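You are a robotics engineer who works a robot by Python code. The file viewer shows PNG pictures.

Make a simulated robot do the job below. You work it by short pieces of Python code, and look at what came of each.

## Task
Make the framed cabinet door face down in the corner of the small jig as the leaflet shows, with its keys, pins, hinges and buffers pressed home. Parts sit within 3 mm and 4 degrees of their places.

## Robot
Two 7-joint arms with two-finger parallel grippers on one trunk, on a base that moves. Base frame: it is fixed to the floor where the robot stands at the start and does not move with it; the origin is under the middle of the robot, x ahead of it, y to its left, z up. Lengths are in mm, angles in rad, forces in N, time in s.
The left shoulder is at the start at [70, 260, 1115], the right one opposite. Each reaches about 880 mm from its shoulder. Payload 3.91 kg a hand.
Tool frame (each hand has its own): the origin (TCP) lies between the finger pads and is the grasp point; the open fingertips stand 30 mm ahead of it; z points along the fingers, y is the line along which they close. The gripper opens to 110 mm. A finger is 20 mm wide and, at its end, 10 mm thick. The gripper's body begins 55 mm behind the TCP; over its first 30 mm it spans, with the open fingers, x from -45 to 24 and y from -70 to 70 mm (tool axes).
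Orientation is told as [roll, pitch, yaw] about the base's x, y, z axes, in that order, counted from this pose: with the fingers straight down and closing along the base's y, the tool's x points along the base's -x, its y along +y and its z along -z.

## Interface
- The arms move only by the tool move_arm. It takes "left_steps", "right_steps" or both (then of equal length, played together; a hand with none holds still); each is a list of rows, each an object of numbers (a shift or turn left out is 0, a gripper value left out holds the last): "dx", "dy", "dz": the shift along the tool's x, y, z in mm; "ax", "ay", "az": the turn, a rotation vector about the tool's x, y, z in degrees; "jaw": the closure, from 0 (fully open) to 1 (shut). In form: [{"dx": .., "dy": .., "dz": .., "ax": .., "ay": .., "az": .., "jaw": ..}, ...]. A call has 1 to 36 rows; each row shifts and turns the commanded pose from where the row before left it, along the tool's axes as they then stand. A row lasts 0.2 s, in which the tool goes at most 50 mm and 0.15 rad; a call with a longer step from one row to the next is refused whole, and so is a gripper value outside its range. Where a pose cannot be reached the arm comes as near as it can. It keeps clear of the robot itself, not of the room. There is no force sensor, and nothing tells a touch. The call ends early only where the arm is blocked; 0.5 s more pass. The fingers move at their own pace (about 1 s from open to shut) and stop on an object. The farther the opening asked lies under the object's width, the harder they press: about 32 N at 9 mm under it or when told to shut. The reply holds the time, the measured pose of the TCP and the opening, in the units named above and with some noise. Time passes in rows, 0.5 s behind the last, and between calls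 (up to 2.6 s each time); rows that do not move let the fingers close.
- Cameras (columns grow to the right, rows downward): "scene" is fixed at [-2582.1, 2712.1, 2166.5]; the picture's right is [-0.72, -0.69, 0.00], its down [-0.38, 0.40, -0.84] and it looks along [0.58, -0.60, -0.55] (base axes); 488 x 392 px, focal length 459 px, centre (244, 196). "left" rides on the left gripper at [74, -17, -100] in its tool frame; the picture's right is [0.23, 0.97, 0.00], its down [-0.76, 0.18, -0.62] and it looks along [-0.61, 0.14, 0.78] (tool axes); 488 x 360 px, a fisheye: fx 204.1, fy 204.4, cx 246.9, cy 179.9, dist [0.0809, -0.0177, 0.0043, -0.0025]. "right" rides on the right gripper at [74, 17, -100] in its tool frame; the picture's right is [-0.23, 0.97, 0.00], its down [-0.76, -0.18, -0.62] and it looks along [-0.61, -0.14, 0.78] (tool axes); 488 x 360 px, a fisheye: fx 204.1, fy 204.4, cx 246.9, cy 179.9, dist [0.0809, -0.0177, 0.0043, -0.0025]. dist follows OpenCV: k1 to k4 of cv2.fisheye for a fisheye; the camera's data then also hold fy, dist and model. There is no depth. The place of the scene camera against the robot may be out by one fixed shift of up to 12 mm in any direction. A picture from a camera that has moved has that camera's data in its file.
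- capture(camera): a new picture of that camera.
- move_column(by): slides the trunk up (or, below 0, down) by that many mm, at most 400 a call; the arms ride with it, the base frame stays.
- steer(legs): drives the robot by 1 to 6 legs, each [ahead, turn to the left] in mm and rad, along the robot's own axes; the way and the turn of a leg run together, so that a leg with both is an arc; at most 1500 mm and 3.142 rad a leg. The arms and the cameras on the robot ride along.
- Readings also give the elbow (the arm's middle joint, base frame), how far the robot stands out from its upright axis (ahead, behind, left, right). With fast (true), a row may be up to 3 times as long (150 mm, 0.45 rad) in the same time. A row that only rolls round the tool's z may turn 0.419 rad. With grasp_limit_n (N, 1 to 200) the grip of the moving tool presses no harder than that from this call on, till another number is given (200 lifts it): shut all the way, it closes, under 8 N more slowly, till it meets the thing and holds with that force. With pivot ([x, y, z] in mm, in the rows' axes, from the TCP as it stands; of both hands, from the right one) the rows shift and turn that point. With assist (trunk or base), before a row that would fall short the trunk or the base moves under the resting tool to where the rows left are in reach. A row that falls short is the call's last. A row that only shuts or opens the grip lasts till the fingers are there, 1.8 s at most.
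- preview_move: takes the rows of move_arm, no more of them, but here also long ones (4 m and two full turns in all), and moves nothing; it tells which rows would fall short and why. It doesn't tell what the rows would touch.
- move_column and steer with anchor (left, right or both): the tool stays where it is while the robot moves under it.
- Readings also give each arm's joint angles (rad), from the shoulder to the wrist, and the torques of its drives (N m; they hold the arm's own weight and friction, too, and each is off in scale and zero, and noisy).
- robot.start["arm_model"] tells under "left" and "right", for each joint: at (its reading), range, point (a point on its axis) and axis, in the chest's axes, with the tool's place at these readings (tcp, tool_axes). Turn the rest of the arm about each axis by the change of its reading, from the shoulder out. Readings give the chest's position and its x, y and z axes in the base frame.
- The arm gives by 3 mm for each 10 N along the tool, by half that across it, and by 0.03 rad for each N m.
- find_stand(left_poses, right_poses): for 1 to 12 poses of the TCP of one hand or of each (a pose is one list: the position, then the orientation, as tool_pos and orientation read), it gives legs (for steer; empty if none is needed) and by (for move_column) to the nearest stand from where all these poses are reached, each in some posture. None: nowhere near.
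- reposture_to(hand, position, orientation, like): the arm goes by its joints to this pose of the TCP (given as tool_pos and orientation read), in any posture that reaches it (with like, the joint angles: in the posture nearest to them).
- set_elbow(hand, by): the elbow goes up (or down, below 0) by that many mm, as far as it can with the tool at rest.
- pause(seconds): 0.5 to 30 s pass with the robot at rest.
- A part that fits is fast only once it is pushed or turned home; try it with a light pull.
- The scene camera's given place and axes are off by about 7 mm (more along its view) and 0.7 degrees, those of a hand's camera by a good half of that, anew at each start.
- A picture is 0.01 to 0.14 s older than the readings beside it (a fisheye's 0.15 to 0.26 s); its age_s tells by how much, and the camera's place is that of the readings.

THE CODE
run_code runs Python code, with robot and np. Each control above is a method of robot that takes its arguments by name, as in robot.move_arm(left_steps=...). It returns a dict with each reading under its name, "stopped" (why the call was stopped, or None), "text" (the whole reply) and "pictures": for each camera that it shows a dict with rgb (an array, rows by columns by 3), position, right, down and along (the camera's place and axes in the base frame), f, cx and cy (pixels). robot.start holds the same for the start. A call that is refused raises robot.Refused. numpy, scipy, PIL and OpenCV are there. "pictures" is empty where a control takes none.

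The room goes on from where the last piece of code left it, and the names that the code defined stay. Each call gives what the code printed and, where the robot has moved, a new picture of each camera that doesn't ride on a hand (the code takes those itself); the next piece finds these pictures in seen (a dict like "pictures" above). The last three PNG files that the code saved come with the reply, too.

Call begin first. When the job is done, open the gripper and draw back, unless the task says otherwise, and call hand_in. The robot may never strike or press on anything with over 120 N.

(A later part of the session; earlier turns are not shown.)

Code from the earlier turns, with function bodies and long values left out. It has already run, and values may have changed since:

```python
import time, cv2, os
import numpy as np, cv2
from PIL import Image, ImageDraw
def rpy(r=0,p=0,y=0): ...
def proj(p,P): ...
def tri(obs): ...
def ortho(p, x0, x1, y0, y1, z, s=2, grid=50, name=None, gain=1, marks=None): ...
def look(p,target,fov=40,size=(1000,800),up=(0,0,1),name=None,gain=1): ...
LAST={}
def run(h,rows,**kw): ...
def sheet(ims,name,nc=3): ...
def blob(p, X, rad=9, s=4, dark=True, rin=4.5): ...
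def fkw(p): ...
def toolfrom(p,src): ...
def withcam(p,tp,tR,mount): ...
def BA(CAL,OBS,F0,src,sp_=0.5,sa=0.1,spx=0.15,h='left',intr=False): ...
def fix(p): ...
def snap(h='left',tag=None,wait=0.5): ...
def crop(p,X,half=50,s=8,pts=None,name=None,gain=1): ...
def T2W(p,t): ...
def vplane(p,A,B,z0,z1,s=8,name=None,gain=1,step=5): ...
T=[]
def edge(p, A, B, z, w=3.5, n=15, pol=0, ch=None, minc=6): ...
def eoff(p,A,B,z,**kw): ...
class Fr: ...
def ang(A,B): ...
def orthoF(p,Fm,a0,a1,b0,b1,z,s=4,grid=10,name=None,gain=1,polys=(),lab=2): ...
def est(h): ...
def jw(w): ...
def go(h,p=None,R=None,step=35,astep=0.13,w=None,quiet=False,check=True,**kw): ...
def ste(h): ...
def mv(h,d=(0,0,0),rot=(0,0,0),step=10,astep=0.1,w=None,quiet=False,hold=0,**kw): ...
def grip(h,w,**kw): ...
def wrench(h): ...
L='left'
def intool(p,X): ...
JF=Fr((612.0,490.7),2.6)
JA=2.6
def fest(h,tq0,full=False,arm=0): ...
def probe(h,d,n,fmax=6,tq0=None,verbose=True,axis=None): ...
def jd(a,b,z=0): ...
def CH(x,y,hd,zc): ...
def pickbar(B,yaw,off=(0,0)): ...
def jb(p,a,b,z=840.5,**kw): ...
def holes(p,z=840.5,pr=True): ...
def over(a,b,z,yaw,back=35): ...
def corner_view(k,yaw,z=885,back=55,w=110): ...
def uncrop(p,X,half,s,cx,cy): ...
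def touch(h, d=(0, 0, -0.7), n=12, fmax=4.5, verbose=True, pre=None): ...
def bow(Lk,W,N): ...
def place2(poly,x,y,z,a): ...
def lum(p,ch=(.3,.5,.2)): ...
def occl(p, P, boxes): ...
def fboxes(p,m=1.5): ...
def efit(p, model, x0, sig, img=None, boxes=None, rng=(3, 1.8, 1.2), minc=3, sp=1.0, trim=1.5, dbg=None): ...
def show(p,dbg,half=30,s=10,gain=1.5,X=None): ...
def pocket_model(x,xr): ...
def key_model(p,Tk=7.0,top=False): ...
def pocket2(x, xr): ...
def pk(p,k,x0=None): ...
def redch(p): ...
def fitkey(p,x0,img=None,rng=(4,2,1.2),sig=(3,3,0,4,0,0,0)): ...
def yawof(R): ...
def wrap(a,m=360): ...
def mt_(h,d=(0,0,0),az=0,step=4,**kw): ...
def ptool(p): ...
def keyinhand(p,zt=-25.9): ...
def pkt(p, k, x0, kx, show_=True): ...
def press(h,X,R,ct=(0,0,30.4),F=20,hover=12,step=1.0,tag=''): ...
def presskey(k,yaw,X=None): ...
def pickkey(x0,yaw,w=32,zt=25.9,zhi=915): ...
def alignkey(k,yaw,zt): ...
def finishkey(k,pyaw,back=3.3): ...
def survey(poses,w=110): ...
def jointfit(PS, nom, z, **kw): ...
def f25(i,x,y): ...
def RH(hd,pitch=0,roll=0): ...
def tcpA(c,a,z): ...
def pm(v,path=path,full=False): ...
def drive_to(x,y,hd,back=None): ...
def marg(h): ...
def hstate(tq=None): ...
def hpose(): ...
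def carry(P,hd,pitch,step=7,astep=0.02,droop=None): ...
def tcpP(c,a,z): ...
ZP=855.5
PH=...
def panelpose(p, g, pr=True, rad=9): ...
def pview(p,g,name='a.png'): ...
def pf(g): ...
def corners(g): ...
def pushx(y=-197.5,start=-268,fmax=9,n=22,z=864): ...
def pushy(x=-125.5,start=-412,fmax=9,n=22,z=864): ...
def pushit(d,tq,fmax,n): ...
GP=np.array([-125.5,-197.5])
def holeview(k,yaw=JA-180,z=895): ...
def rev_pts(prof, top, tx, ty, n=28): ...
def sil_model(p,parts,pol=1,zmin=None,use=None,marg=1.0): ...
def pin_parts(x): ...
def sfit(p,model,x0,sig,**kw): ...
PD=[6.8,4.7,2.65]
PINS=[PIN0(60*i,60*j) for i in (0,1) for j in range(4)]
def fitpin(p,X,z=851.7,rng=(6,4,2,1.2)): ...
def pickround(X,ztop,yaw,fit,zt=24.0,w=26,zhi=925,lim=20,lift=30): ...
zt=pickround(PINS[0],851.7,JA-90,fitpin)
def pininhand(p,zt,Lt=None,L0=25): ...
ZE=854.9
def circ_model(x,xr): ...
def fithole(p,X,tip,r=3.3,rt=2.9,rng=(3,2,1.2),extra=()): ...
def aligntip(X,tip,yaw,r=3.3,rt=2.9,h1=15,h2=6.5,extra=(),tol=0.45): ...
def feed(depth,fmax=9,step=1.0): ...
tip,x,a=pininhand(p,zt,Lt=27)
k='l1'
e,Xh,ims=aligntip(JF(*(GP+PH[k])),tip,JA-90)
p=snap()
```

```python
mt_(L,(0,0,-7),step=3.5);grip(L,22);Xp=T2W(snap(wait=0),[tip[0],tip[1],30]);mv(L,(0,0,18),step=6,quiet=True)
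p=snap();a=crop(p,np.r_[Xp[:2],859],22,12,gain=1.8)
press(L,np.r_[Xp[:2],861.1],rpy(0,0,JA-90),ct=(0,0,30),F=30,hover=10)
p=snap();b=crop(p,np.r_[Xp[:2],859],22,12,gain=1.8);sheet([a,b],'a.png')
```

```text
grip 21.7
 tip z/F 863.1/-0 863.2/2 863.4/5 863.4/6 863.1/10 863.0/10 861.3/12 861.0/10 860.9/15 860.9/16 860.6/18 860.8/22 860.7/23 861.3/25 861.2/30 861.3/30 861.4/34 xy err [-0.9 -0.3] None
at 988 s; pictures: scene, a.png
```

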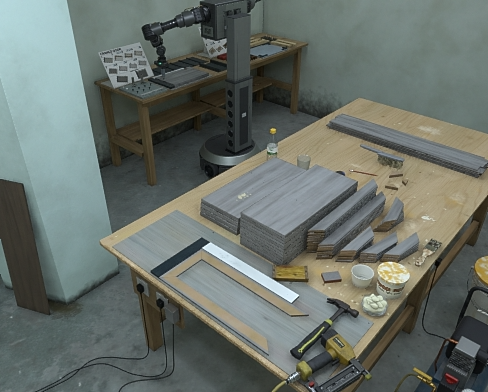

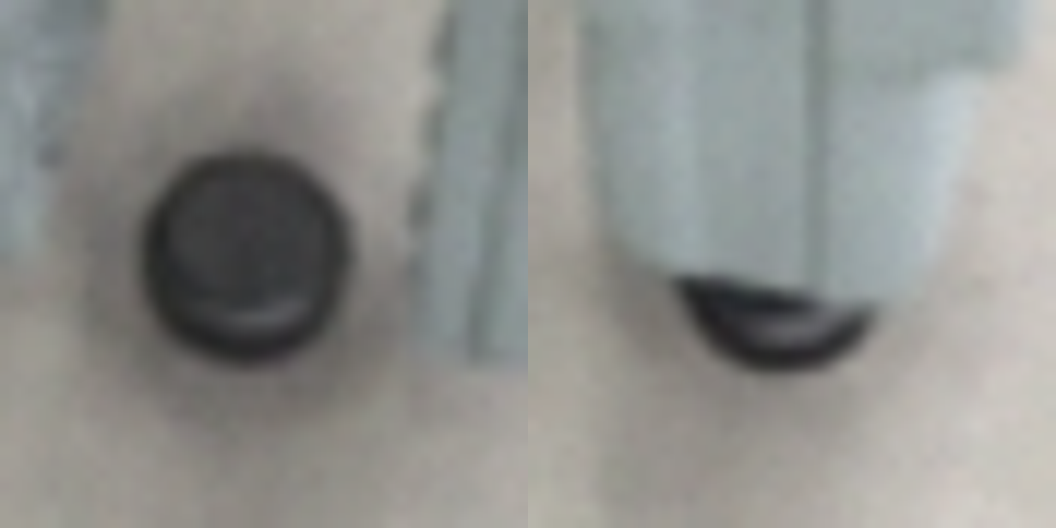

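```python
press(L,np.r_[Xp[:2]+JF.M@[0,-30],856],rpy(0,0,JA-90),ct=(0,0,30),F=7,hover=12)
R1=rpy(0,-50,JA-90);c=np.r_[Xp[:2],858];d=jd(0,-1)
go(L,c+[0,0,75]-d*10,rpy(0,-25,JA-90),w=70,step=15,quiet=True);go(L,c+[0,0,62]-d*15,R1,step=15)
p=snap();v=p['position']-c;print('elev',np.degrees(np.arctan2(v[2],np.hypot(*v[:2]))).round(),v);crop(p,c,20,18,gain=1.8,name='a.png');
dbg={};x=sfit(p,sil_model(p,pin_parts,use=[0]),[*Xp[:2],860.5,0,0,*PD,15],[3,3,3,0,0,0.3,2,0,0],dbg=dbg,rng=(4,3,1.5),minc=8);print(x,dbg['rms'],dbg['n'])
```

```text
tip z/F 857.5/1 857.5/-1 855.8/1 855.0/0 854.7/4 854.7/7 xy err [-1.7  0.8] None
left [524.4 476.9 920.3] [  0.16 -50.09 -87.73] w 69.5 q [ 0.91  1.13 -1.7   1.43 -0.52  0.66  0.37] zc 1398.0
elev 27.0 [-22.98 139.67  71.23]
[527.42 461.99 860.49   0.     0.     6.73   5.37   2.65  15.  ] 0.17979015250713923 34
at 999 s; pictures: scene, a.png
```

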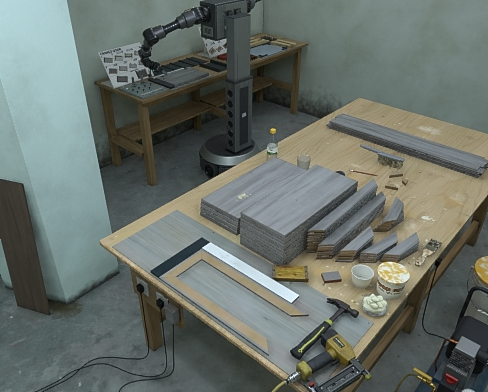

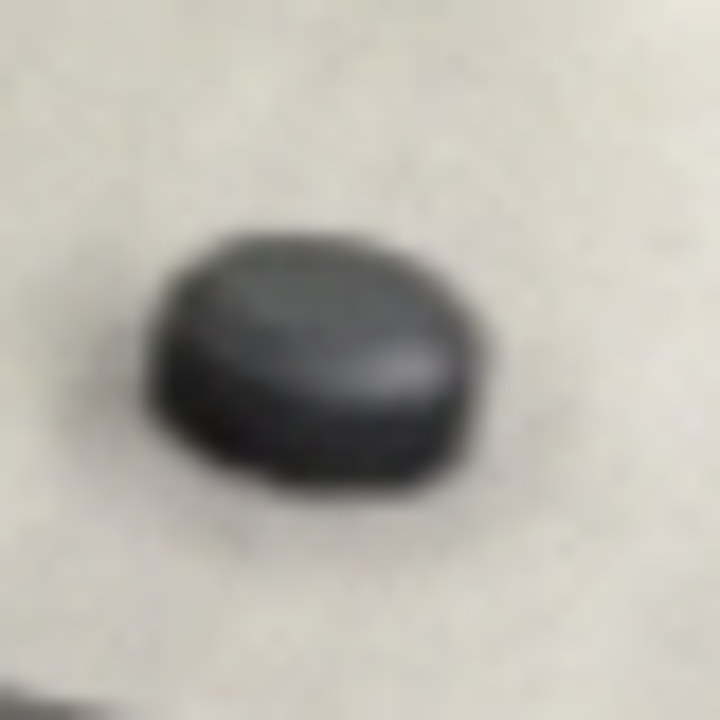

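```python
def head_parts(x): # x: X,Y,Zbottom,R,H
    R,H=x[3:5];return [rev_pts([(R-1.3,0),(R-0.4,0.4),(R,1.3),(R,H)],[x[0],x[1],x[2]+H],0,0)]
def seatcheck(p,k):
    X=JF(*(GP+PH[k]),ZP);dbg={};x=sfit(p,sil_model(p,head_parts),[*X,6.75,5.7],[4,4,0,0.2,1.5],dbg=dbg,rng=(5,3,1.5),minc=8)
    O={}
    for kk,v in PH.items():
        if kk==k: continue
        Xk=JF(*(GP+v),ZP)
        if np.linalg.norm(Xk-X)<170 and not occl(p,Xk[None],fboxes(p,3))[0]:
            d2={};h=sfit(p,circ_model,[*Xk,3.3],[4,4,0,0.5],dbg=d2,rng=(3,2,1.2),minc=8)
            if h is not None and d2['n']>22 and d2['rms']<0.3: O[kk]=(JF.inv(h[:2])-GP-v).round(1)
    print(k,'head',(JF.inv(x[:2])-GP-PH[k]).round(2),'R,H',x[3:],round(dbg['rms'],2),'holes',O)
seatcheck(p,'l1')
```

```text
Traceback (most recent call last):
  File "code128", line 14, in <module>
    seatcheck(p,'l1')
    ~~~~~~~~~^^^^^^^^
  File "code128", line 11, in seatcheck
    d2={};h=sfit(p,circ_model,[*Xk,3.3],[4,4,0,0.5],dbg=d2,rng=(3,2,1.2),minc=8)
            ~~~~^^^^^^^^^^^^^^^^^^^^^^^^^^^^^^^^^^^^^^^^^^^^^^^^^^^^^^^^^^^^^^^^
IndexError: arrays used as indices must be of integer (or boolean) type
at 999 s; pictures: none, as the robot has not moved
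```

```python
def seatcheck(p,k,X=None,R=6.75,H=5.7,pol=1,parts=None,img=None):
    X=JF(*(GP+PH[k]),ZP);dbg={};x=sfit(p,sil_model(p,parts or head_parts,pol=pol),[*X,R,H],[4,4,0,0.2,1.5],dbg=dbg,rng=(5,3,1.5),minc=6,img=img)
    O={}
    for kk,v in PH.items():
        if kk==k: continue
        Xk=JF(*(GP+v),ZP)
        if np.linalg.norm(Xk-X)<170 and not occl(p,Xk[None],fboxes(p,3))[0]:
            d2={};h=sfit(p,circ_model,[*Xk,3.3],[4,4,0,0],dbg=d2,rng=(3,2,1.2),minc=8)
            if h is not None and d2['n']>22 and d2['rms']<0.45: O[kk]=(JF.inv(h[:2])-GP-v).round(1)
    print(k,'head',(JF.inv(x[:2])-GP-PH[k]).round(2),'R,H',x[3:],round(dbg['rms'],2),'holes',O);return dbg
seatcheck(p,'l1');
```

```text
l1 head [-0.39  1.38] R,H [6.71 5.52] 0.16 holes {'h1': array([-1.4,  2.9]), 'l2': array([0.1, 1.9]), 'bL': array([1.1, 0.7]), 'd1': array([-1.4,  2.1]), 'd2': array([-1.7,  2.5])}
at 999 s; pictures: none, as the robot has not moved
```

```python
def dopin(i,k,yaw=JA-90):
    global ims
    go(L,np.r_[est(L)[0][:2],925],rpy(0,0,yaw),step=20,quiet=True)
    zt=pickround(PINS[i],851.7,JA-90,fitpin);pick_im=Image.open('a.png').copy().resize((840,280))
    assert 11<LAST['left_grip_width']<14
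    X=JF(*(GP+PH[k]));mid=JF(*(GP+np.array(PH[k])*0.6),925)
    go(L,mid,rpy(0,0,yaw),step=25,astep=0.08,quiet=True)
    p=snap();tip,x,a=pininhand(p,zt,Lt=27)
    assert abs(x[3])<0.09 and abs(x[4])<0.06
    e,Xh,ims=aligntip(X,tip,yaw)
    mt_(L,(e[0]*0.5,e[1]*0.5,e[2]-2.5))
    p0=est(L)[0];TQ=[np.array(LAST['left_joint torques'])];out=[];n=0
    for j in range(34):
        r=run(L,[dict(dz=1.0)]);n+=1;pz=est(L)[0];F=fest(L,np.mean(TQ[:3],0));TQ.append(np.array(LAST['left_joint torques']));lag=pz[2]-(p0[2]-n);out.append('%.1f/%.0f'%(pz[2],F[2]))
        depth=ZE+tip[2]-pz[2]
        if r['stopped'] or (depth<2.5 and lag>2.6) or lag>6 or (pz[2]<885.6 and lag>3): break
    print('z/F',' '.join(out),'lag',round(lag,1),'F',F.round(1))
    p=snap();ims=[a]+ims+[crop(p,T2W(p,[0,0,32]),22,9,gain=1.5)]
    if pz[2]>887: sheet(ims,'a.png',4);raise RuntimeError('not in')
    mt_(L,(0,0,-(lag-0.3)),step=3.5);grip(L,22);Xp=T2W(snap(wait=0),[tip[0],tip[1],30]);mv(L,(0,0,16),step=6,quiet=True)
    press(L,np.r_[Xp[:2],862.5],rpy(0,0,yaw),ct=(0,0,30),F=28,hover=10,tag=k)
    mv(L,(0,0,25),step=12,w=30,quiet=True)
    p=snap();ims.append(crop(p,np.r_[Xp[:2],859],22,9,gain=1.5));sheet([i_.resize((300,300)) for i_ in ims],'b.png',5);pick_im.save('a.png')
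go(L,np.r_[est(L)[0][:2],935],rpy(0,0,JA-90),step=20,quiet=True)
dopin(1,'r2')
```

```text
[462.44 656.89 851.7 ] 0.16 34 [-0.29  0.19 36.87]
[ 0.12  0.13 26.85]
[ 0.02  0.04 24.13]
grip 12.9
F [ 0.3  0.3 -2.9]
left [462.8 656.8 924. ] [ -0.18  -0.07 -87.07] w 12.9 q [ 1.15  1.33 -1.86  1.66 -0.89 -0.15  0.34] zc 1396.8
pin [-0.09 -0.31  0.    0.02 27.  ] tip [-0.03 -0.3  51.03] 0.13 51
hole [-165.45 -370.4 ] e [-1.06 -0.37 14.82] 0.22 27
   e [-0.68  0.27  6.27] 0.3 19
   e [-0.65  0.2   6.24] 0.29 19
   e [-0.58 -0.01  6.35] 0.07 19
   e [-0.09 -0.64  6.16] 0.4 21
   e [ 1.17 -0.17  4.93] 0.27 21
   e [ 0.03 -0.29  6.06] 0.21 21
z/F 907.3/0 905.6/0 905.7/0 903.0/-0 903.1/1 901.8/1 901.5/0 899.9/-1 899.8/1 899.3/2 898.6/3 898.2/4 896.2/4 896.0/5 894.8/4 893.8/4 893.0/4 892.9/6 892.7/7 892.5/9 892.0/10 890.7/12 890.9/12 890.1/14 889.6/14 lag 6.5 F [-0.3  0.4 13.5]
Traceback (most recent call last):
  File "code130", line 26, in <module>
    dopin(1,'r2')
    ~~~~~^^^^^^^^
  File "code130", line 20, in dopin
    if pz[2]>887: sheet(ims,'a.png',4);raise RuntimeError('not in')
                                       ^^^^^^^^^^^^^^^^^^^^^^^^^^^^
RuntimeError: not in
at 1040 s; pictures: scene, a.png
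```

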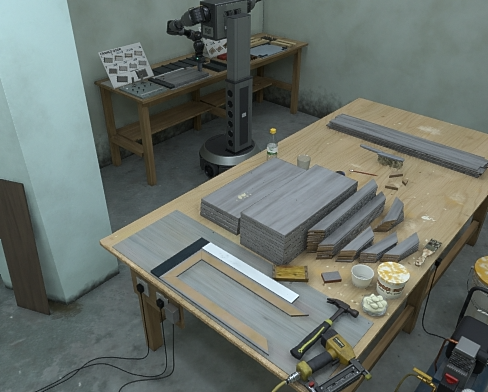

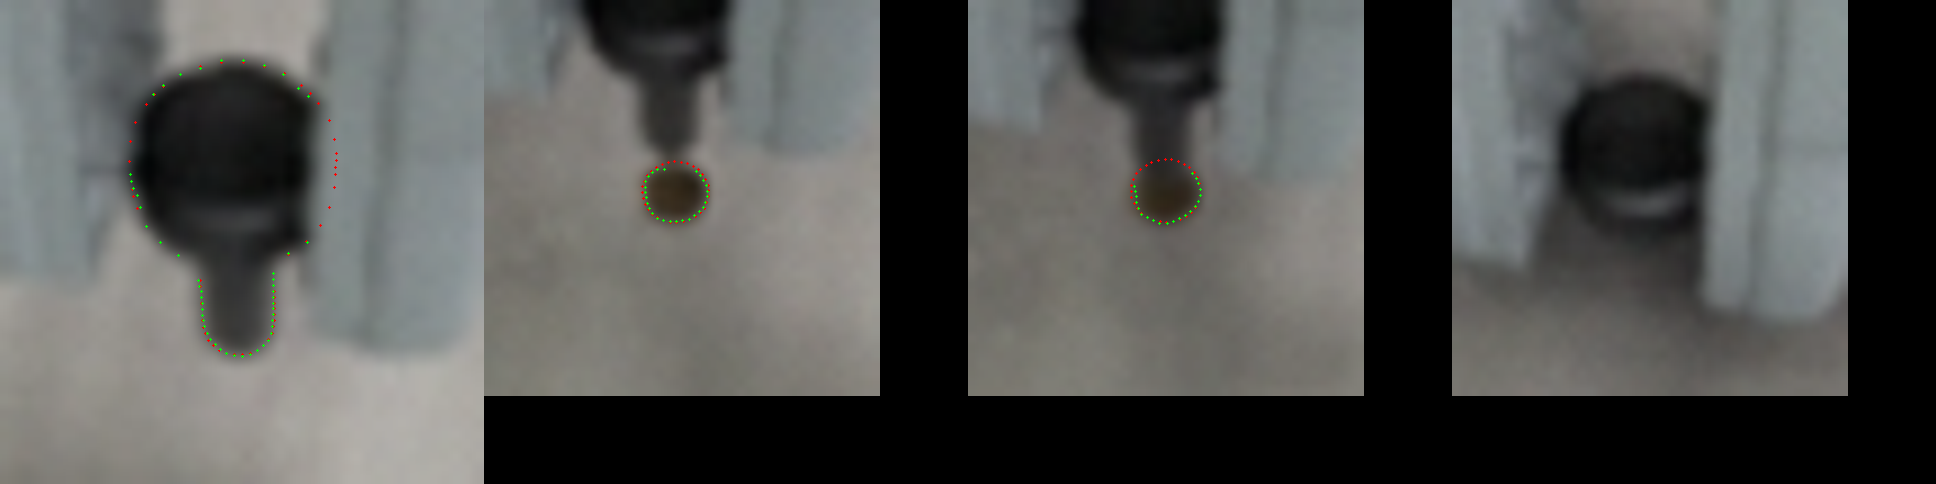

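```python
pp,lag2,F_=feed(5,fmax=8)
p=snap();crop(p,T2W(p,[0,0,32]),22,12,gain=1.8,name='a.png');
```

```text
z/F 886.9/-1 886.4/-1 885.4/1 885.5/2 885.3/7 885.1/8 885.3/12 lag 2.7 F [-0.7  3.6 12.4]
at 1044 s; pictures: scene, a.png
```

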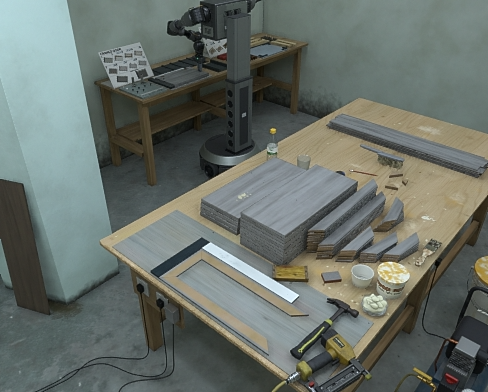

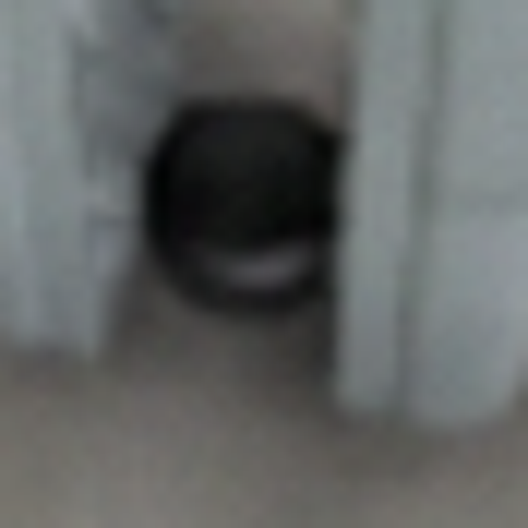

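```python
def finishpin(k,tip,lag,yaw):
    mt_(L,(0,0,-(lag-1.0)),step=3.5);grip(L,22);Xp=T2W(snap(wait=0),[tip[0],tip[1],30]);mv(L,(0,0,16),step=6,quiet=True)
    press(L,np.r_[Xp[:2],862.5],rpy(0,0,yaw),ct=(0,0,30),F=28,hover=10,tag=k)
    mv(L,(0,0,25),step=12,w=30,quiet=True)
    p=snap();return crop(p,np.r_[Xp[:2],859],22,9,gain=1.5)
def dopin(i,k,yaw=JA-90):
    global ims,tip
    go(L,np.r_[est(L)[0][:2],925],rpy(0,0,yaw),step=20,quiet=True)
    zt=pickround(PINS[i],851.7,JA-90,fitpin);pick_im=Image.open('a.png').copy().resize((840,280))
    assert 11<LAST['left_grip_width']<14
    X=JF(*(GP+PH[k]));mid=JF(*(GP+np.array(PH[k])*0.6),925)
    go(L,mid,rpy(0,0,yaw),step=25,astep=0.08,quiet=True)
    p=snap();tip,x,a=pininhand(p,zt,Lt=27)
    assert abs(x[3])<0.09 and abs(x[4])<0.06
    e,Xh,ims=aligntip(X,tip,yaw,tol=0.55)
    mt_(L,(e[0]*0.5,e[1]*0.5,e[2]-2.5))
    p0=est(L)[0];TQ=[np.array(LAST['left_joint torques'])];out=[];n=0;Z=[]
    for j in range(38):
        r=run(L,[dict(dz=1.0)]);n+=1;pz=est(L)[0];F=fest(L,np.mean(TQ[:3],0));TQ.append(np.array(LAST['left_joint torques']));lag=pz[2]-(p0[2]-n);out.append('%.1f/%.0f'%(pz[2],F[2]));Z.append(pz[2])
        depth=ZE+tip[2]-pz[2]
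        if r['stopped'] or (depth<2.5 and lag>2.8) or lag>9.5 or (pz[2]<886 and Z[-2]-Z[-1]<0.4): break
    print('z/F',' '.join(out),'lag',round(lag,1),'F',F.round(1))
    p=snap();ims=[a]+ims+[crop(p,T2W(p,[0,0,32]),22,9,gain=1.5)]
    if pz[2]>887: sheet(ims,'a.png',4);raise RuntimeError('not in')
    ims.append(finishpin(k,tip,lag,yaw));sheet([i_.resize((300,300)) for i_ in ims],f'b_{k}.png',5)
    os.remove('a.png')
finishpin('r2',[0,0,51],9.2,JA-90).save('r2.png')
dopin(2,'h2')
```

```text
grip 21.9
r2 tip z/F 864.8/0 863.3/0 862.9/2 862.9/3 863.0/3 862.9/10 862.9/12 862.2/12 860.9/12 861.0/14 861.2/18 861.0/20 861.1/23 860.6/25 860.6/27 860.3/30 xy err [0.4 0.3] None
[460.98 716.22 851.7 ] 0.2 34 [-0.45 -0.42 38.44]
[-0.4  -0.17 26.44]
[ 1.31 -0.17 24.11]
[-0.64 -0.41 24.26]
[ 0.54  0.09 24.6 ]
grip 12.7
F [ 0.4 -0.  -2. ]
left [460.4 715.6 924. ] [  0.19   0.27 -87.41] w 12.7 q [ 1.28  1.34 -2.07  1.49 -0.79 -0.01  0.21] zc 1401.7
pin [ 0.46 -0.29 -0.01  0.01 27.  ] tip [ 0.33 -0.12 51.49] 0.07 50
hole [ -25.74 -266.87] e [-0.33 -0.36 13.66] 0.25 28
   e [-1.34 -0.07  6.59] 0.11 18
   e [-0.02 -0.01  6.81] 0.23 20
z/F 907.4/-0 906.6/1 906.5/1 905.3/0 903.7/0 902.7/0 902.2/1 900.8/1 900.3/2 900.3/1 899.5/4 899.0/5 897.1/5 896.4/2 895.6/4 894.9/4 894.0/5 892.5/6 892.4/6 891.9/8 891.5/10 891.5/11 890.9/13 890.9/14 890.0/14 889.7/14 886.8/12 885.8/13 884.8/12 884.8/16 lag 5.7 F [ 0.2  1.7 15.9]
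grip 21.7
h2 tip z/F 864.7/1 863.1/-3 863.2/-0 863.2/4 862.9/7 863.1/9 863.1/12 861.7/13 861.5/13 861.1/13 860.6/13 860.6/17 860.6/19 860.9/21 861.0/24 861.5/25 861.2/28 xy err [0.9 0.5] None
at 1117 s; pictures: scene, r2.png, b_h2.png
```

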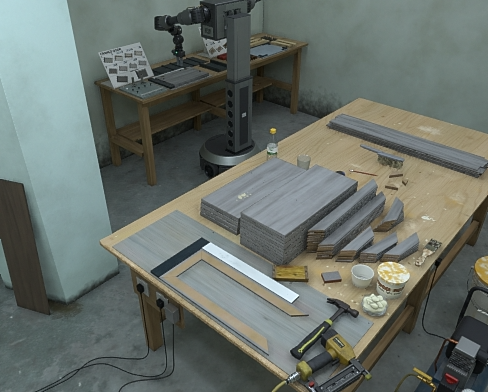

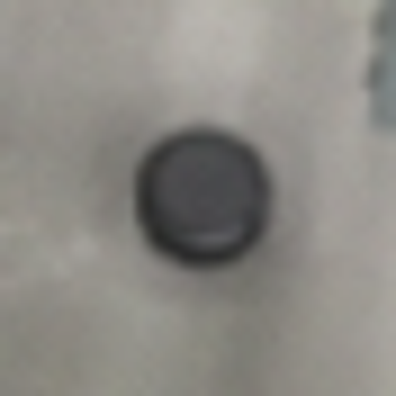

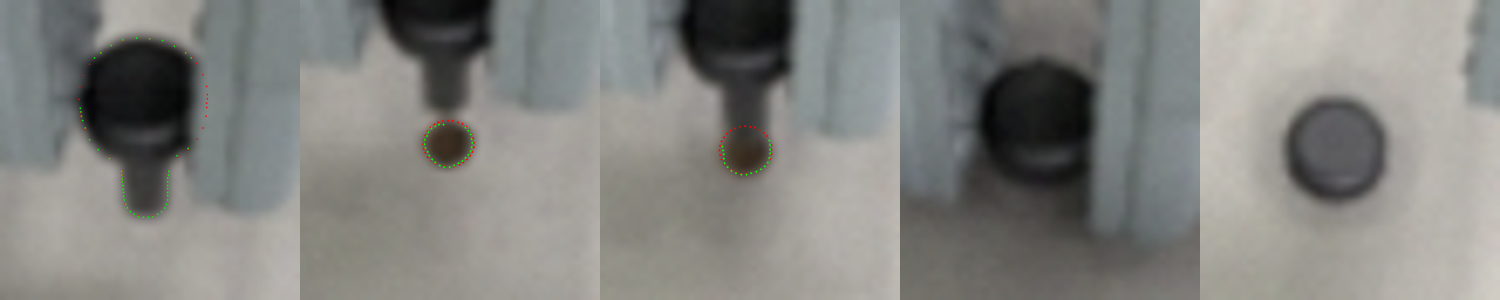

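```python
dopin(3,'n1')
dopin(4,'r1')
```

```text
[457.52 776.68 851.7 ] 0.19 34 [ 0.29  1.08 36.83]
[ 0.09 -0.11 26.1 ]
[-0.78 -0.12 24.72]
[-0.73 -0.14 24.76]
[ 0.79 -0.19 24.34]
grip 12.8
F [ 0.3  1.  -1.8]
left [457.2 775.8 924. ] [ -0.02   0.23 -87.6 ] w 12.8 q [ 1.27  1.33 -2.08  1.27 -0.77  0.14  0.06] zc 1398.7
pin [-0.1  -0.34 -0.01  0.01 27.  ] tip [-0.32  0.17 51.01] 0.13 46
hole [-226.74 -127.93] e [-0.08 -1.21 16.12] 0.17 32
   e [-1.05  0.52  6.93] 0.16 18
   e [0.73 0.55 6.55] 0.11 20
   e [-0.11 -0.33  6.52] 0.07 21
z/F 907.9/-0 905.9/-1 905.9/-3 905.0/0 904.1/2 902.4/-1 901.6/0 900.4/-2 900.1/1 899.9/2 898.8/3 898.5/4 897.0/5 895.9/5 894.7/5 893.8/3 893.0/4 892.4/5 891.5/8 891.2/8 890.1/10 890.0/12 890.1/11 889.8/14 887.7/12 886.4/12 886.2/11 884.8/11 884.7/16 lag 4.7 F [ 1.5 -0.3 15.8]
grip 21.5
n1 tip z/F 864.0/0 863.1/-1 863.1/5 863.0/8 862.9/11 862.9/12 861.4/13 861.2/12 861.2/16 861.2/19 861.3/22 861.1/24 861.3/28 xy err [-1.8 -0.4] None
[525.51 599.56 851.7 ] 0.17 34 [-1.04  1.14 37.3 ]
[-0.03 -0.95 26.92]
[-0.09  0.26 23.84]
grip 12.8
F [ 0.2  0.1 -0.4]
left [525.6 599.  924.7] [  0.03  -0.23 -87.66] w 12.8 q [ 1.29  1.13 -1.99  1.62 -0.9  -0.14  0.5 ] zc 1401.4
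pin [-0.15 -0.37  0.02  0.02 27.  ] tip [ 0.31 -0.19 50.84] 0.1 48
hole [ -86.22 -369.13] e [ 0.18 -2.02 14.6 ] 0.16 32
   e [-0.63  0.03  7.62] 0.15 20
   e [-0.72 -0.24  7.9 ] 0.22 21
   e [0.09 0.4  7.64] 0.13 20
z/F 906.6/-0 905.7/-0 904.5/-0 904.5/-1 903.4/0 902.0/-1 900.7/-0 900.6/-1 900.2/1 899.5/2 898.2/3 897.9/5 896.7/5 895.1/4 893.7/3 893.6/5 892.1/3 892.0/6 891.5/7 891.4/8 890.7/10 890.1/12 889.9/13 889.1/14 889.0/16 886.9/12 886.4/12 884.6/13 884.7/17 lag 5.1 F [-1.   1.8 16.6]
grip 21.5
r1 tip z/F 864.2/1 863.4/-1 863.4/4 863.2/7 863.6/10 863.6/12 863.5/12 862.8/12 860.9/13 861.0/14 860.9/17 861.0/19 861.0/22 861.0/24 860.8/27 860.6/29 xy err [-1.2  0.8] None
at 1227 s; pictures: scene, b_n1.png, b_r1.png
```

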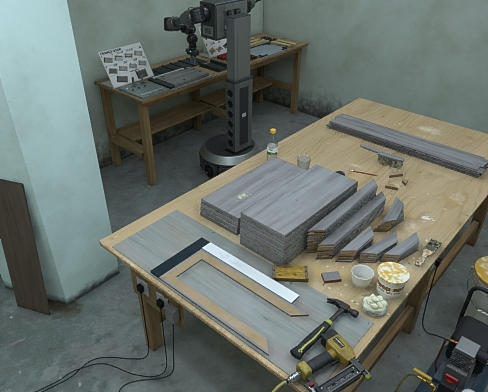

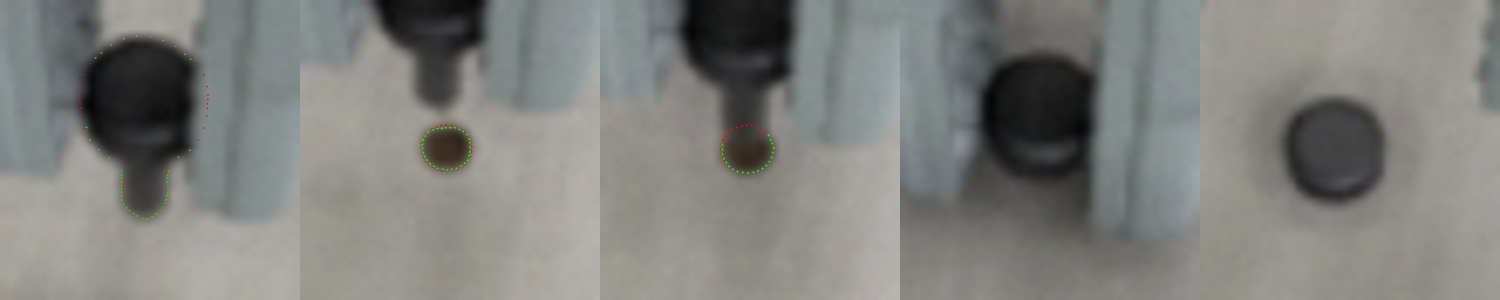

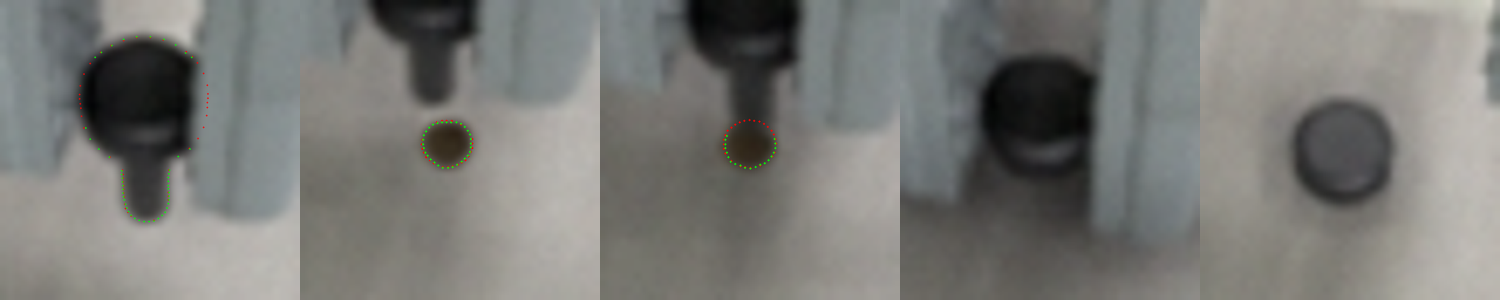

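```python
dopin(5,'n2')
dopin(6,'l2')
dopin(7,'h1')
```

```text
[523.42 658.25 851.7 ] 0.23 34 [-1.   -0.   37.79]
[ 0.86  0.1  25.92]
[ 0.3  -0.58 24.45]
grip 13.0
F [-0.3 -0.1 -1.5]
left [522.4 659.1 923.7] [ -0.01   0.01 -87.04] w 13.0 q [ 1.35  1.19 -2.07  1.5  -0.87 -0.03  0.37] zc 1392.8
pin [ 0.36 -0.48  0.    0.05 27.  ] tip [ 0.43 -0.8  51.33] 0.09 51
hole [-226.94 -267.63] e [-1.34 -0.85 15.06] 0.19 28
   e [-0.06 -0.07  5.61] 0.21 19
z/F 906.9/1 906.2/0 905.3/0 905.3/-2 903.8/-0 903.3/-0 901.3/-0 901.3/-1 901.2/3 900.8/3 899.3/3 897.8/5 897.1/6 897.0/4 895.9/6 894.5/5 894.2/5 892.7/5 891.7/6 891.3/8 891.3/10 890.8/11 890.2/12 890.1/12 888.5/12 886.5/11 886.4/10 885.4/11 885.2/16 lag 5.7 F [-1.6  0.6 15.5]
grip 21.6
n2 tip z/F 863.9/2 863.4/-1 863.5/3 863.2/7 863.2/11 863.1/13 862.8/10 862.1/13 860.2/13 860.2/16 860.1/19 860.0/25 859.9/29 xy err [-0.4  0.6] None
[519.65 719.33 851.7 ] 0.17 34 [-0.12 -0.52 38.72]
[-0.28  0.45 27.81]
[-0.14  0.14 23.64]
grip 12.5
F [ 0.3  0.1 -2.7]
left [519.6 718.9 923.3] [ -0.1   -0.32 -87.53] w 12.5 q [ 1.34  1.2  -2.08  1.3  -0.84  0.1   0.2 ] zc 1393.5
pin [-0.07 -0.35  0.01  0.01 27.  ] tip [ 0.19  0.11 50.66] 0.1 48
hole [-165.84  -25.14] e [-1.05 -1.46 15.45] 0.23 30
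   e [0.06 0.6  6.85] 0.11 20
   e [0.04 0.59 6.86] 0.09 20
   e [ 0.18 -0.66  6.52] 0.16 22
   e [ 0.31 -0.46  6.52] 0.2 21
z/F 906.4/-1 905.7/0 904.4/-3 904.5/-1 903.1/-1 901.9/-0 900.3/0 900.3/-1 899.3/-1 899.0/1 898.0/4 897.3/3 897.0/5 895.8/4 894.5/5 894.1/5 892.7/4 892.3/3 891.3/7 891.0/8 890.1/10 890.0/13 889.4/12 889.4/14 888.7/15 887.1/13 886.2/12 885.2/14 885.2/18 lag 6.1 F [ 0.2  2.9 17.8]
grip 21.8
l2 tip z/F 864.4/1 864.4/-2 863.6/4 863.4/7 862.6/4 862.6/9 862.6/11 862.0/12 860.2/12 861.0/13 861.0/17 861.1/20 860.8/21 860.9/25 860.8/27 860.4/30 xy err [ 1.2 -0.2] None
[516.53 779.11 851.7 ] 0.18 34 [ 0.07 -0.17 37.54]
[-1.05  1.31 27.98]
[-0.45  0.14 23.56]
grip 12.8
F [ 0.1  0.4 -1.4]
left [516.7 778.4 923.4] [  0.12  -0.   -87.42] w 12.8 q [ 1.31  1.18 -2.14  1.06 -0.79  0.26  0.07] zc 1395.8
pin [-0.74 -0.5   0.01  0.02 27.  ] tip [-0.58 -0.04 50.62] 0.13 52
hole [ -25.71 -128.02] e [-0.74 -0.55 14.74] 0.25 30
   e [0.11 0.25 6.7 ] 0.19 20
z/F 905.8/-0 905.8/-1 904.7/0 903.0/0 903.0/-0 902.0/0 900.8/1 899.4/-0 899.7/0 898.6/3 898.6/3 897.7/3 896.8/6 896.2/5 894.8/5 893.6/4 892.7/4 891.6/5 891.6/3 891.3/8 891.1/8 891.4/11 889.9/12 888.7/13 888.9/15 888.8/16 885.1/12 885.0/11 lag 5.0 F [ 0.5  0.3 10.5]
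grip 21.7
h1 tip z/F 864.5/1 863.4/-1 863.8/3 863.7/5 863.7/4 863.7/7 863.7/11 863.9/12 862.8/12 861.4/12 860.9/14 861.0/17 861.0/17 861.0/22 861.1/24 860.9/26 860.9/28 xy err [0.5 0.5] None
at 1386 s; pictures: scene, b_n2.png, b_l2.png, b_h1.png
```

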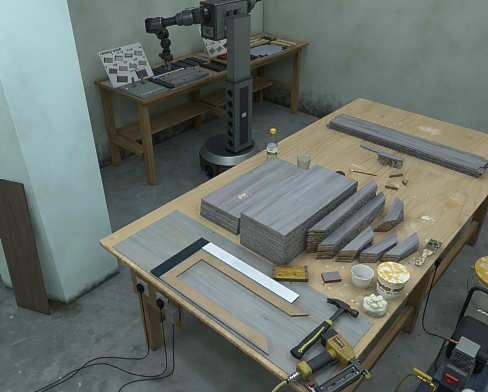

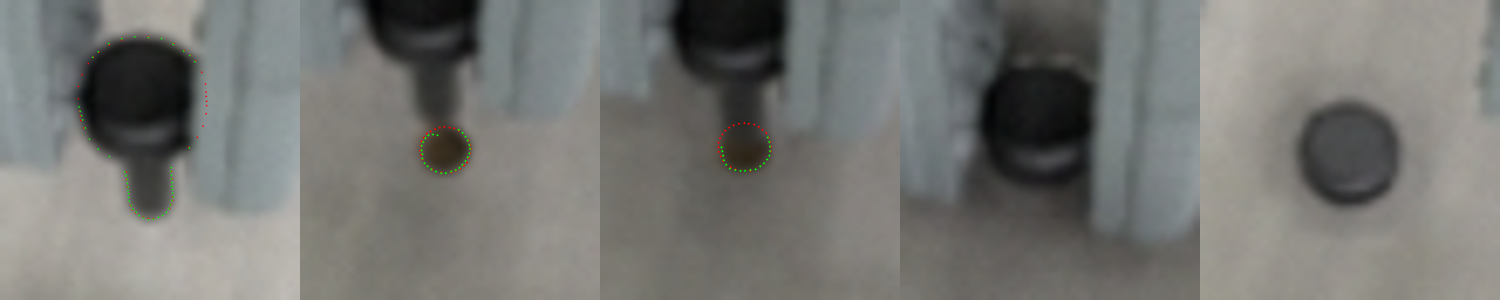

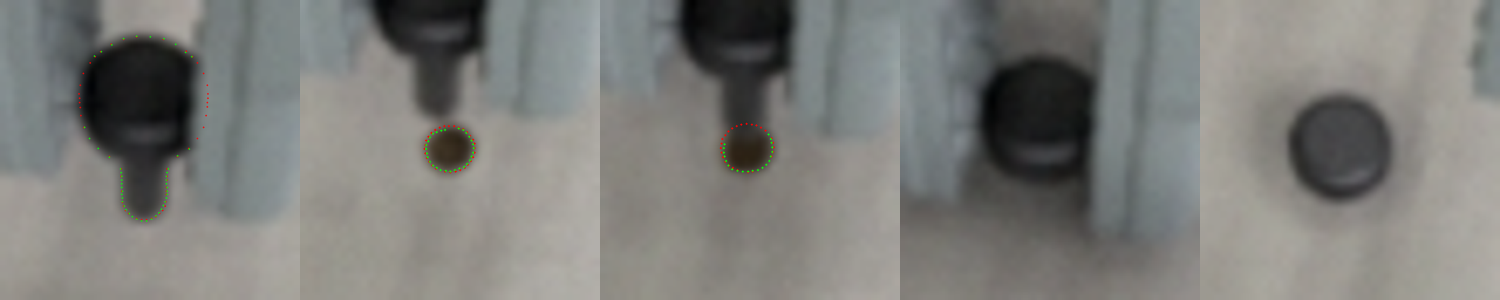

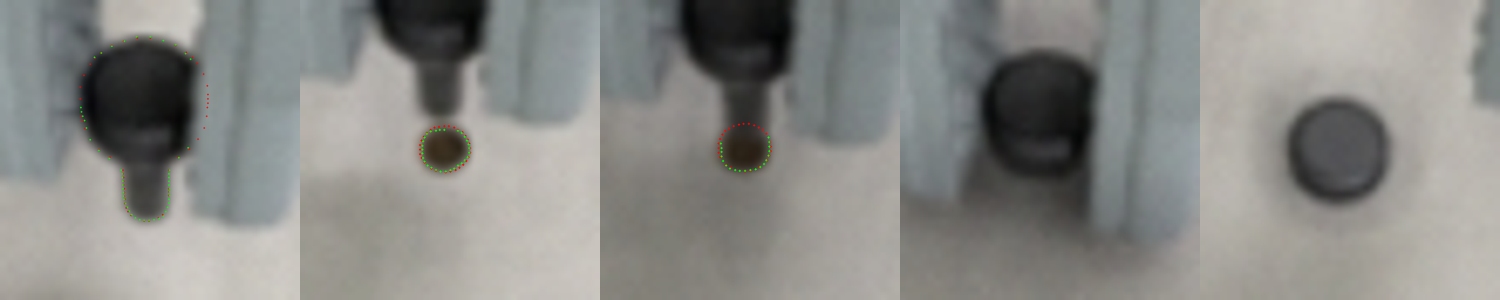

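```python
HS=[]
go(L,[520,480,990],rpy(0,0,-60),step=30,w=110,quiet=True)
for P,R in [([540,640,900],rpy(0,-45,0)),([590,660,975],rpy(0,-5,0)),([600,620,975],rpy(0,0,-90)),([600,700,975],rpy(0,0,-90)),([605,660,985],rpy(0,0,-160))]:
    try:
        if P[2]>950: go(L,np.r_[est(L)[0][:2],980],step=25,quiet=True)
        go(L,P,R,step=25);HS.append(snap())
    except RuntimeError as ex: print(ex)
look(HS[0],[610,660,865],65,size=(1400,900),name='a.png',gain=1.4);
sheet([ortho(p,560,660,570,750,851,4,grid=10,gain=1.3) for p in HS[1:]],'b.png',2)
```

```text
left [540.8 640.3 901.1] [  0.17 -45.09  -0.08] w 110.0 q [ 0.74  1.31 -1.92  1.65  0.4  -0.33  1.53] zc 1398.4
left [590.6 659.  976.6] [ 0.17 -5.02  0.28] w 110.0 q [ 1.33  1.17 -1.79  1.41 -1.04 -0.05  1.82] zc 1392.9
left [601.5 620.5 975.3] [  0.06  -0.2  -90.16] w 110.0 q [ 1.47  1.04 -2.02  1.41 -1.03  0.04  0.39] zc 1393.9
left [601.2 700.1 975.1] [  0.1   -0.29 -90.17] w 110.0 q [ 1.45  1.05 -2.04  1.14 -1.02  0.18  0.15] zc 1393.9
left [605.4 660.2 985.5] [  -0.2    -0.07 -160.14] w 110.0 q [ 1.57  1.04 -2.16  1.32 -1.    0.14 -0.91] zc 1387.9
at 1405 s; pictures: scene, a.png, b.png
```

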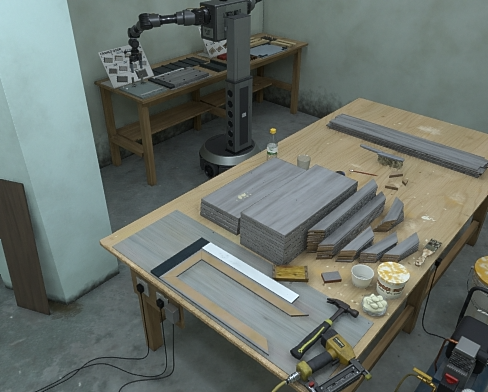

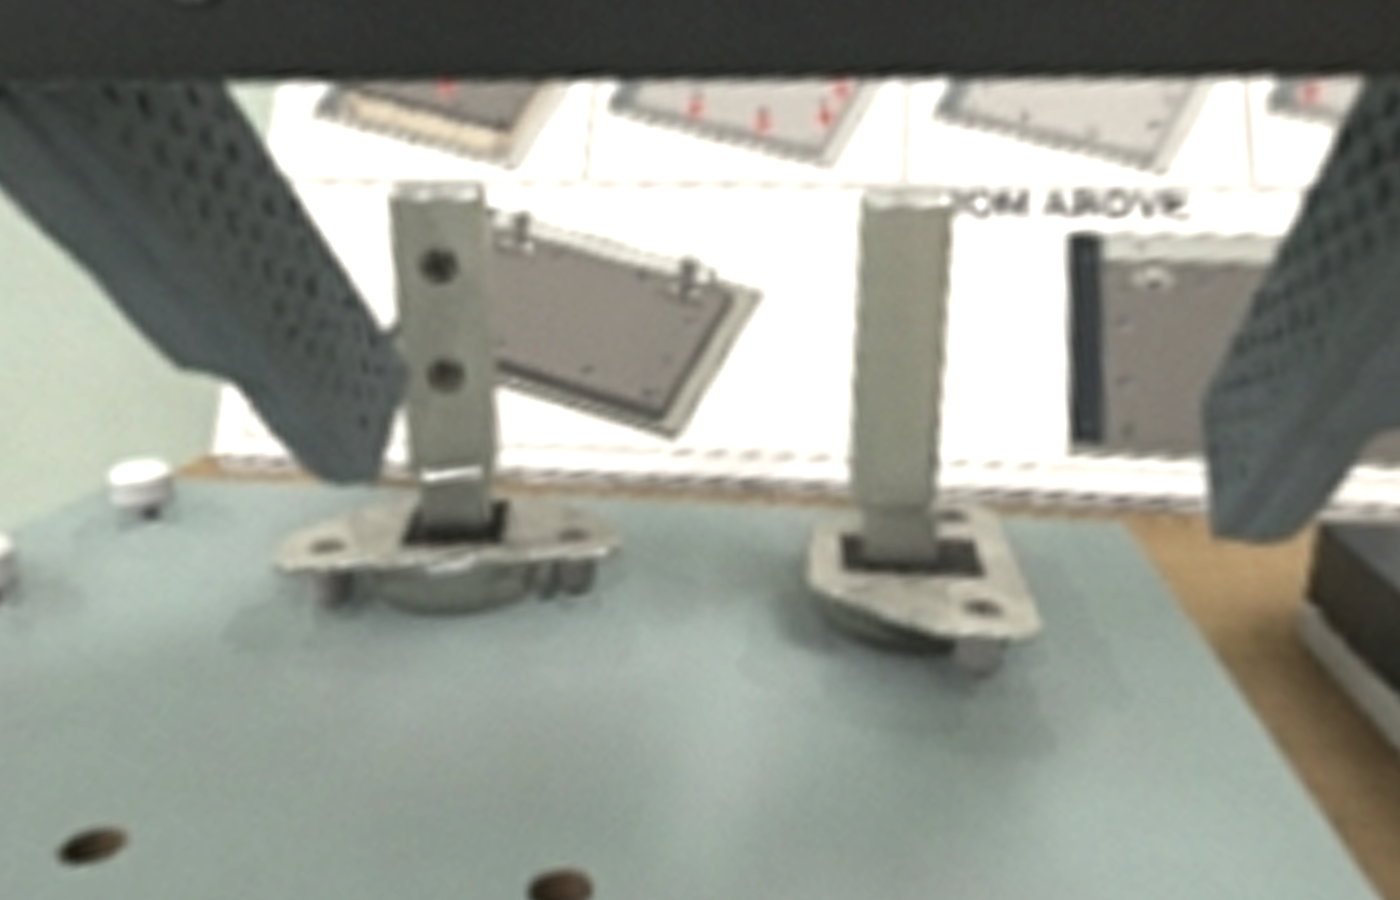

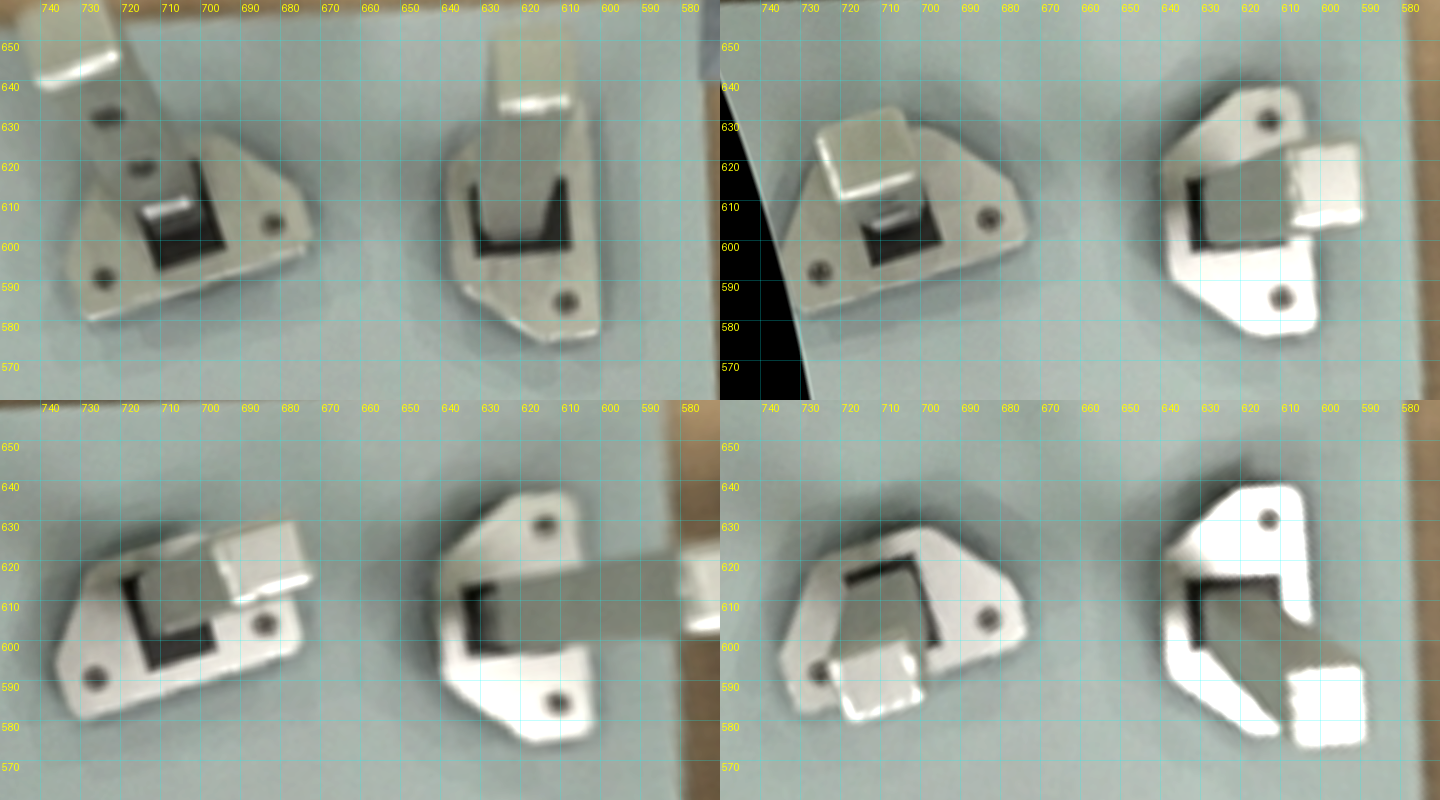

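```python
DOT={'A1':(591,725),'A2':(604.5,682.5),'B1':(585,610),'B2':(629.5,613)};DT={}
for k,v in DOT.items():
    obs=[]
    for p in HS[1:]+[T[4],T[1]]:
        b=blob(p,[*v,850],rad=6,rin=3.0)
        if b is not None and np.linalg.norm(b[:2]-v)<3.5: obs.append((p,*proj(p,b)))
    DT[k],e=tri(obs);print(k,DT[k],e)
def fromortho(i,cx,cy,z=851):
    j=i-1;cx-=720*(j%2);cy-=400*(j//2);X=[660-cy/4,750-cx/4,z];return (HS[i],*proj(HS[i],X))
# arm top corners (outline of the top face)
for nm,o in [('A -u +v',[fromortho(1,37,88),fromortho(2,842,201),fromortho(3,234,605),fromortho(4,848,721)]),('A -u -v',[fromortho(1,121,60),fromortho(2,917,180),fromortho(3,312,581),fromortho(4,925,700)]),
             ('A +u -v',[fromortho(2,896,106),fromortho(3,290,519),fromortho(4,907,638)]),('A +u +v',[fromortho(2,815,133),fromortho(3,211,542),fromortho(4,828,660)]),
             ('B -x +y',[fromortho(1,497,113),fromortho(2,1294,229),fromortho(4,1293,748)]),('B -x -y',[fromortho(1,574,108),fromortho(2,1364,223),fromortho(4,1368,742)]),('B +x -y',[fromortho(2,1360,142),fromortho(4,1362,664)]),('B +x +y',[fromortho(2,1288,148),fromortho(4,1287,668)])]:
    X,e=tri(o);DT[nm]=X;print(nm,X,e)
HF={}
for h,(a,b) in (('A',('A2','A1')),('B',('B2','B1'))):
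    an=ang(DT[a],DT[b])-90;m=(DT[a]+DT[b])/2;HF[h]=Fr(Fr(m,an)(9.5,0),an);print(h,HF[h].o,wrap(an),np.linalg.norm(DT[a]-DT[b]),[HF[h].inv(DT[k]).round(1) for k in DT if k.startswith(h+' ')])
p=HS[0];F_=HF['B']
sheet([vplane(p,HF['B'](30,22.5),HF['B'](-30,22.5),830,860,12,gain=1.5,step=2),vplane(p,HF['A'](-12,40),HF['A'](-12,-40),830,860,12,gain=1.5,step=2)],'a.png',1)
```

```text
A1 [590.74 725.35 847.99] [0.78, 0.27, 0.06, 0.25, 0.53]
A2 [604.65 682.58 847.93] [0.73, 0.78, 0.48, 0.36, 0.31, 0.65]
B1 [584.87 608.44 847.89] [0.63, 0.51, 0.74, 0.53, 0.6]
B2 [629.65 611.9  848.72] [0.61, 0.59, 0.03]
A -u +v [602.66 713.37 911.22] [0.37, 0.91, 0.51, 0.13]
A -u -v [606.94 698.96 911.52] [0.76, 0.2, 0.58, 0.37]
A +u -v [618.89 702.93 912.17] [1.62, 1.3, 0.73]
A +u +v [614.48 717.54 911.85] [1.17, 0.95, 0.54]
B -x +y [597.88 630.42 911.77] [0.13, 0.4, 0.39]
B -x -y [598.98 616.69 911.27] [0.33, 0.47, 0.28]
B +x -y [613.8  618.66 913.17] [0.02, 0.02]
B +x +y [612.81 631.82 912.47] [0.34, 0.34]
A [606.73 706.9 ] 18.021096601622617 44.969400638920185 [array([-1.9,  7.4]), array([-2.3, -7.6]), array([10.3, -7.5]), array([10.7,  7.7])]
B [606.53 619.64] 94.41542411358608 44.91983063984926 [array([11.4,  7.8]), array([-2.4,  7.8]), array([-1.5, -7.2]), array([11.7, -7.2])]
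at 1405 s; pictures: a.png
```

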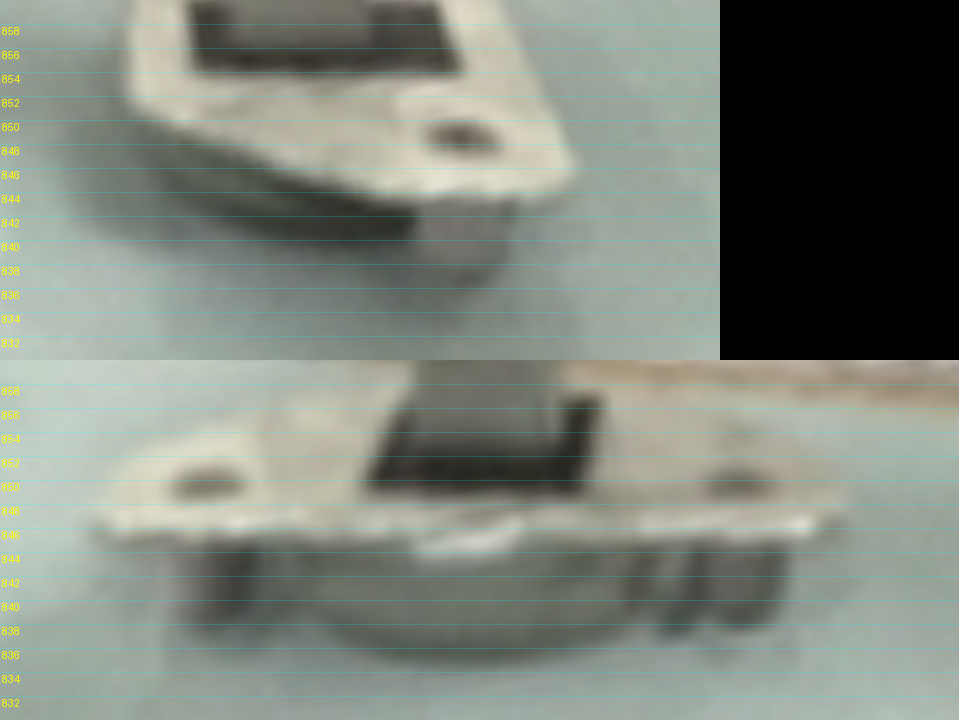

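```python
p=snap(); print(p.keys()); print(est(L))
from PIL import Image
Image.fromarray(p['rgb']).resize((976,720),Image.LANCZOS).save('a.png')
```

```text
dict_keys(['position', 'right', 'down', 'along', 'f', 'cx', 'cy', 'fy', 'dist', 'model', 'age_s', 'rgb', 'tp', 'tR', 'q', 'ch', 'hand', 'w', 'TP', 'TR'])
(array([605.61, 660.44, 985.58]), array([[ 0.94,  0.34, -0.  ],
       [ 0.34, -0.94,  0.  ],
       [-0.  , -0.  , -1.  ]]))
at 1405 s; pictures: scene, a.png
```

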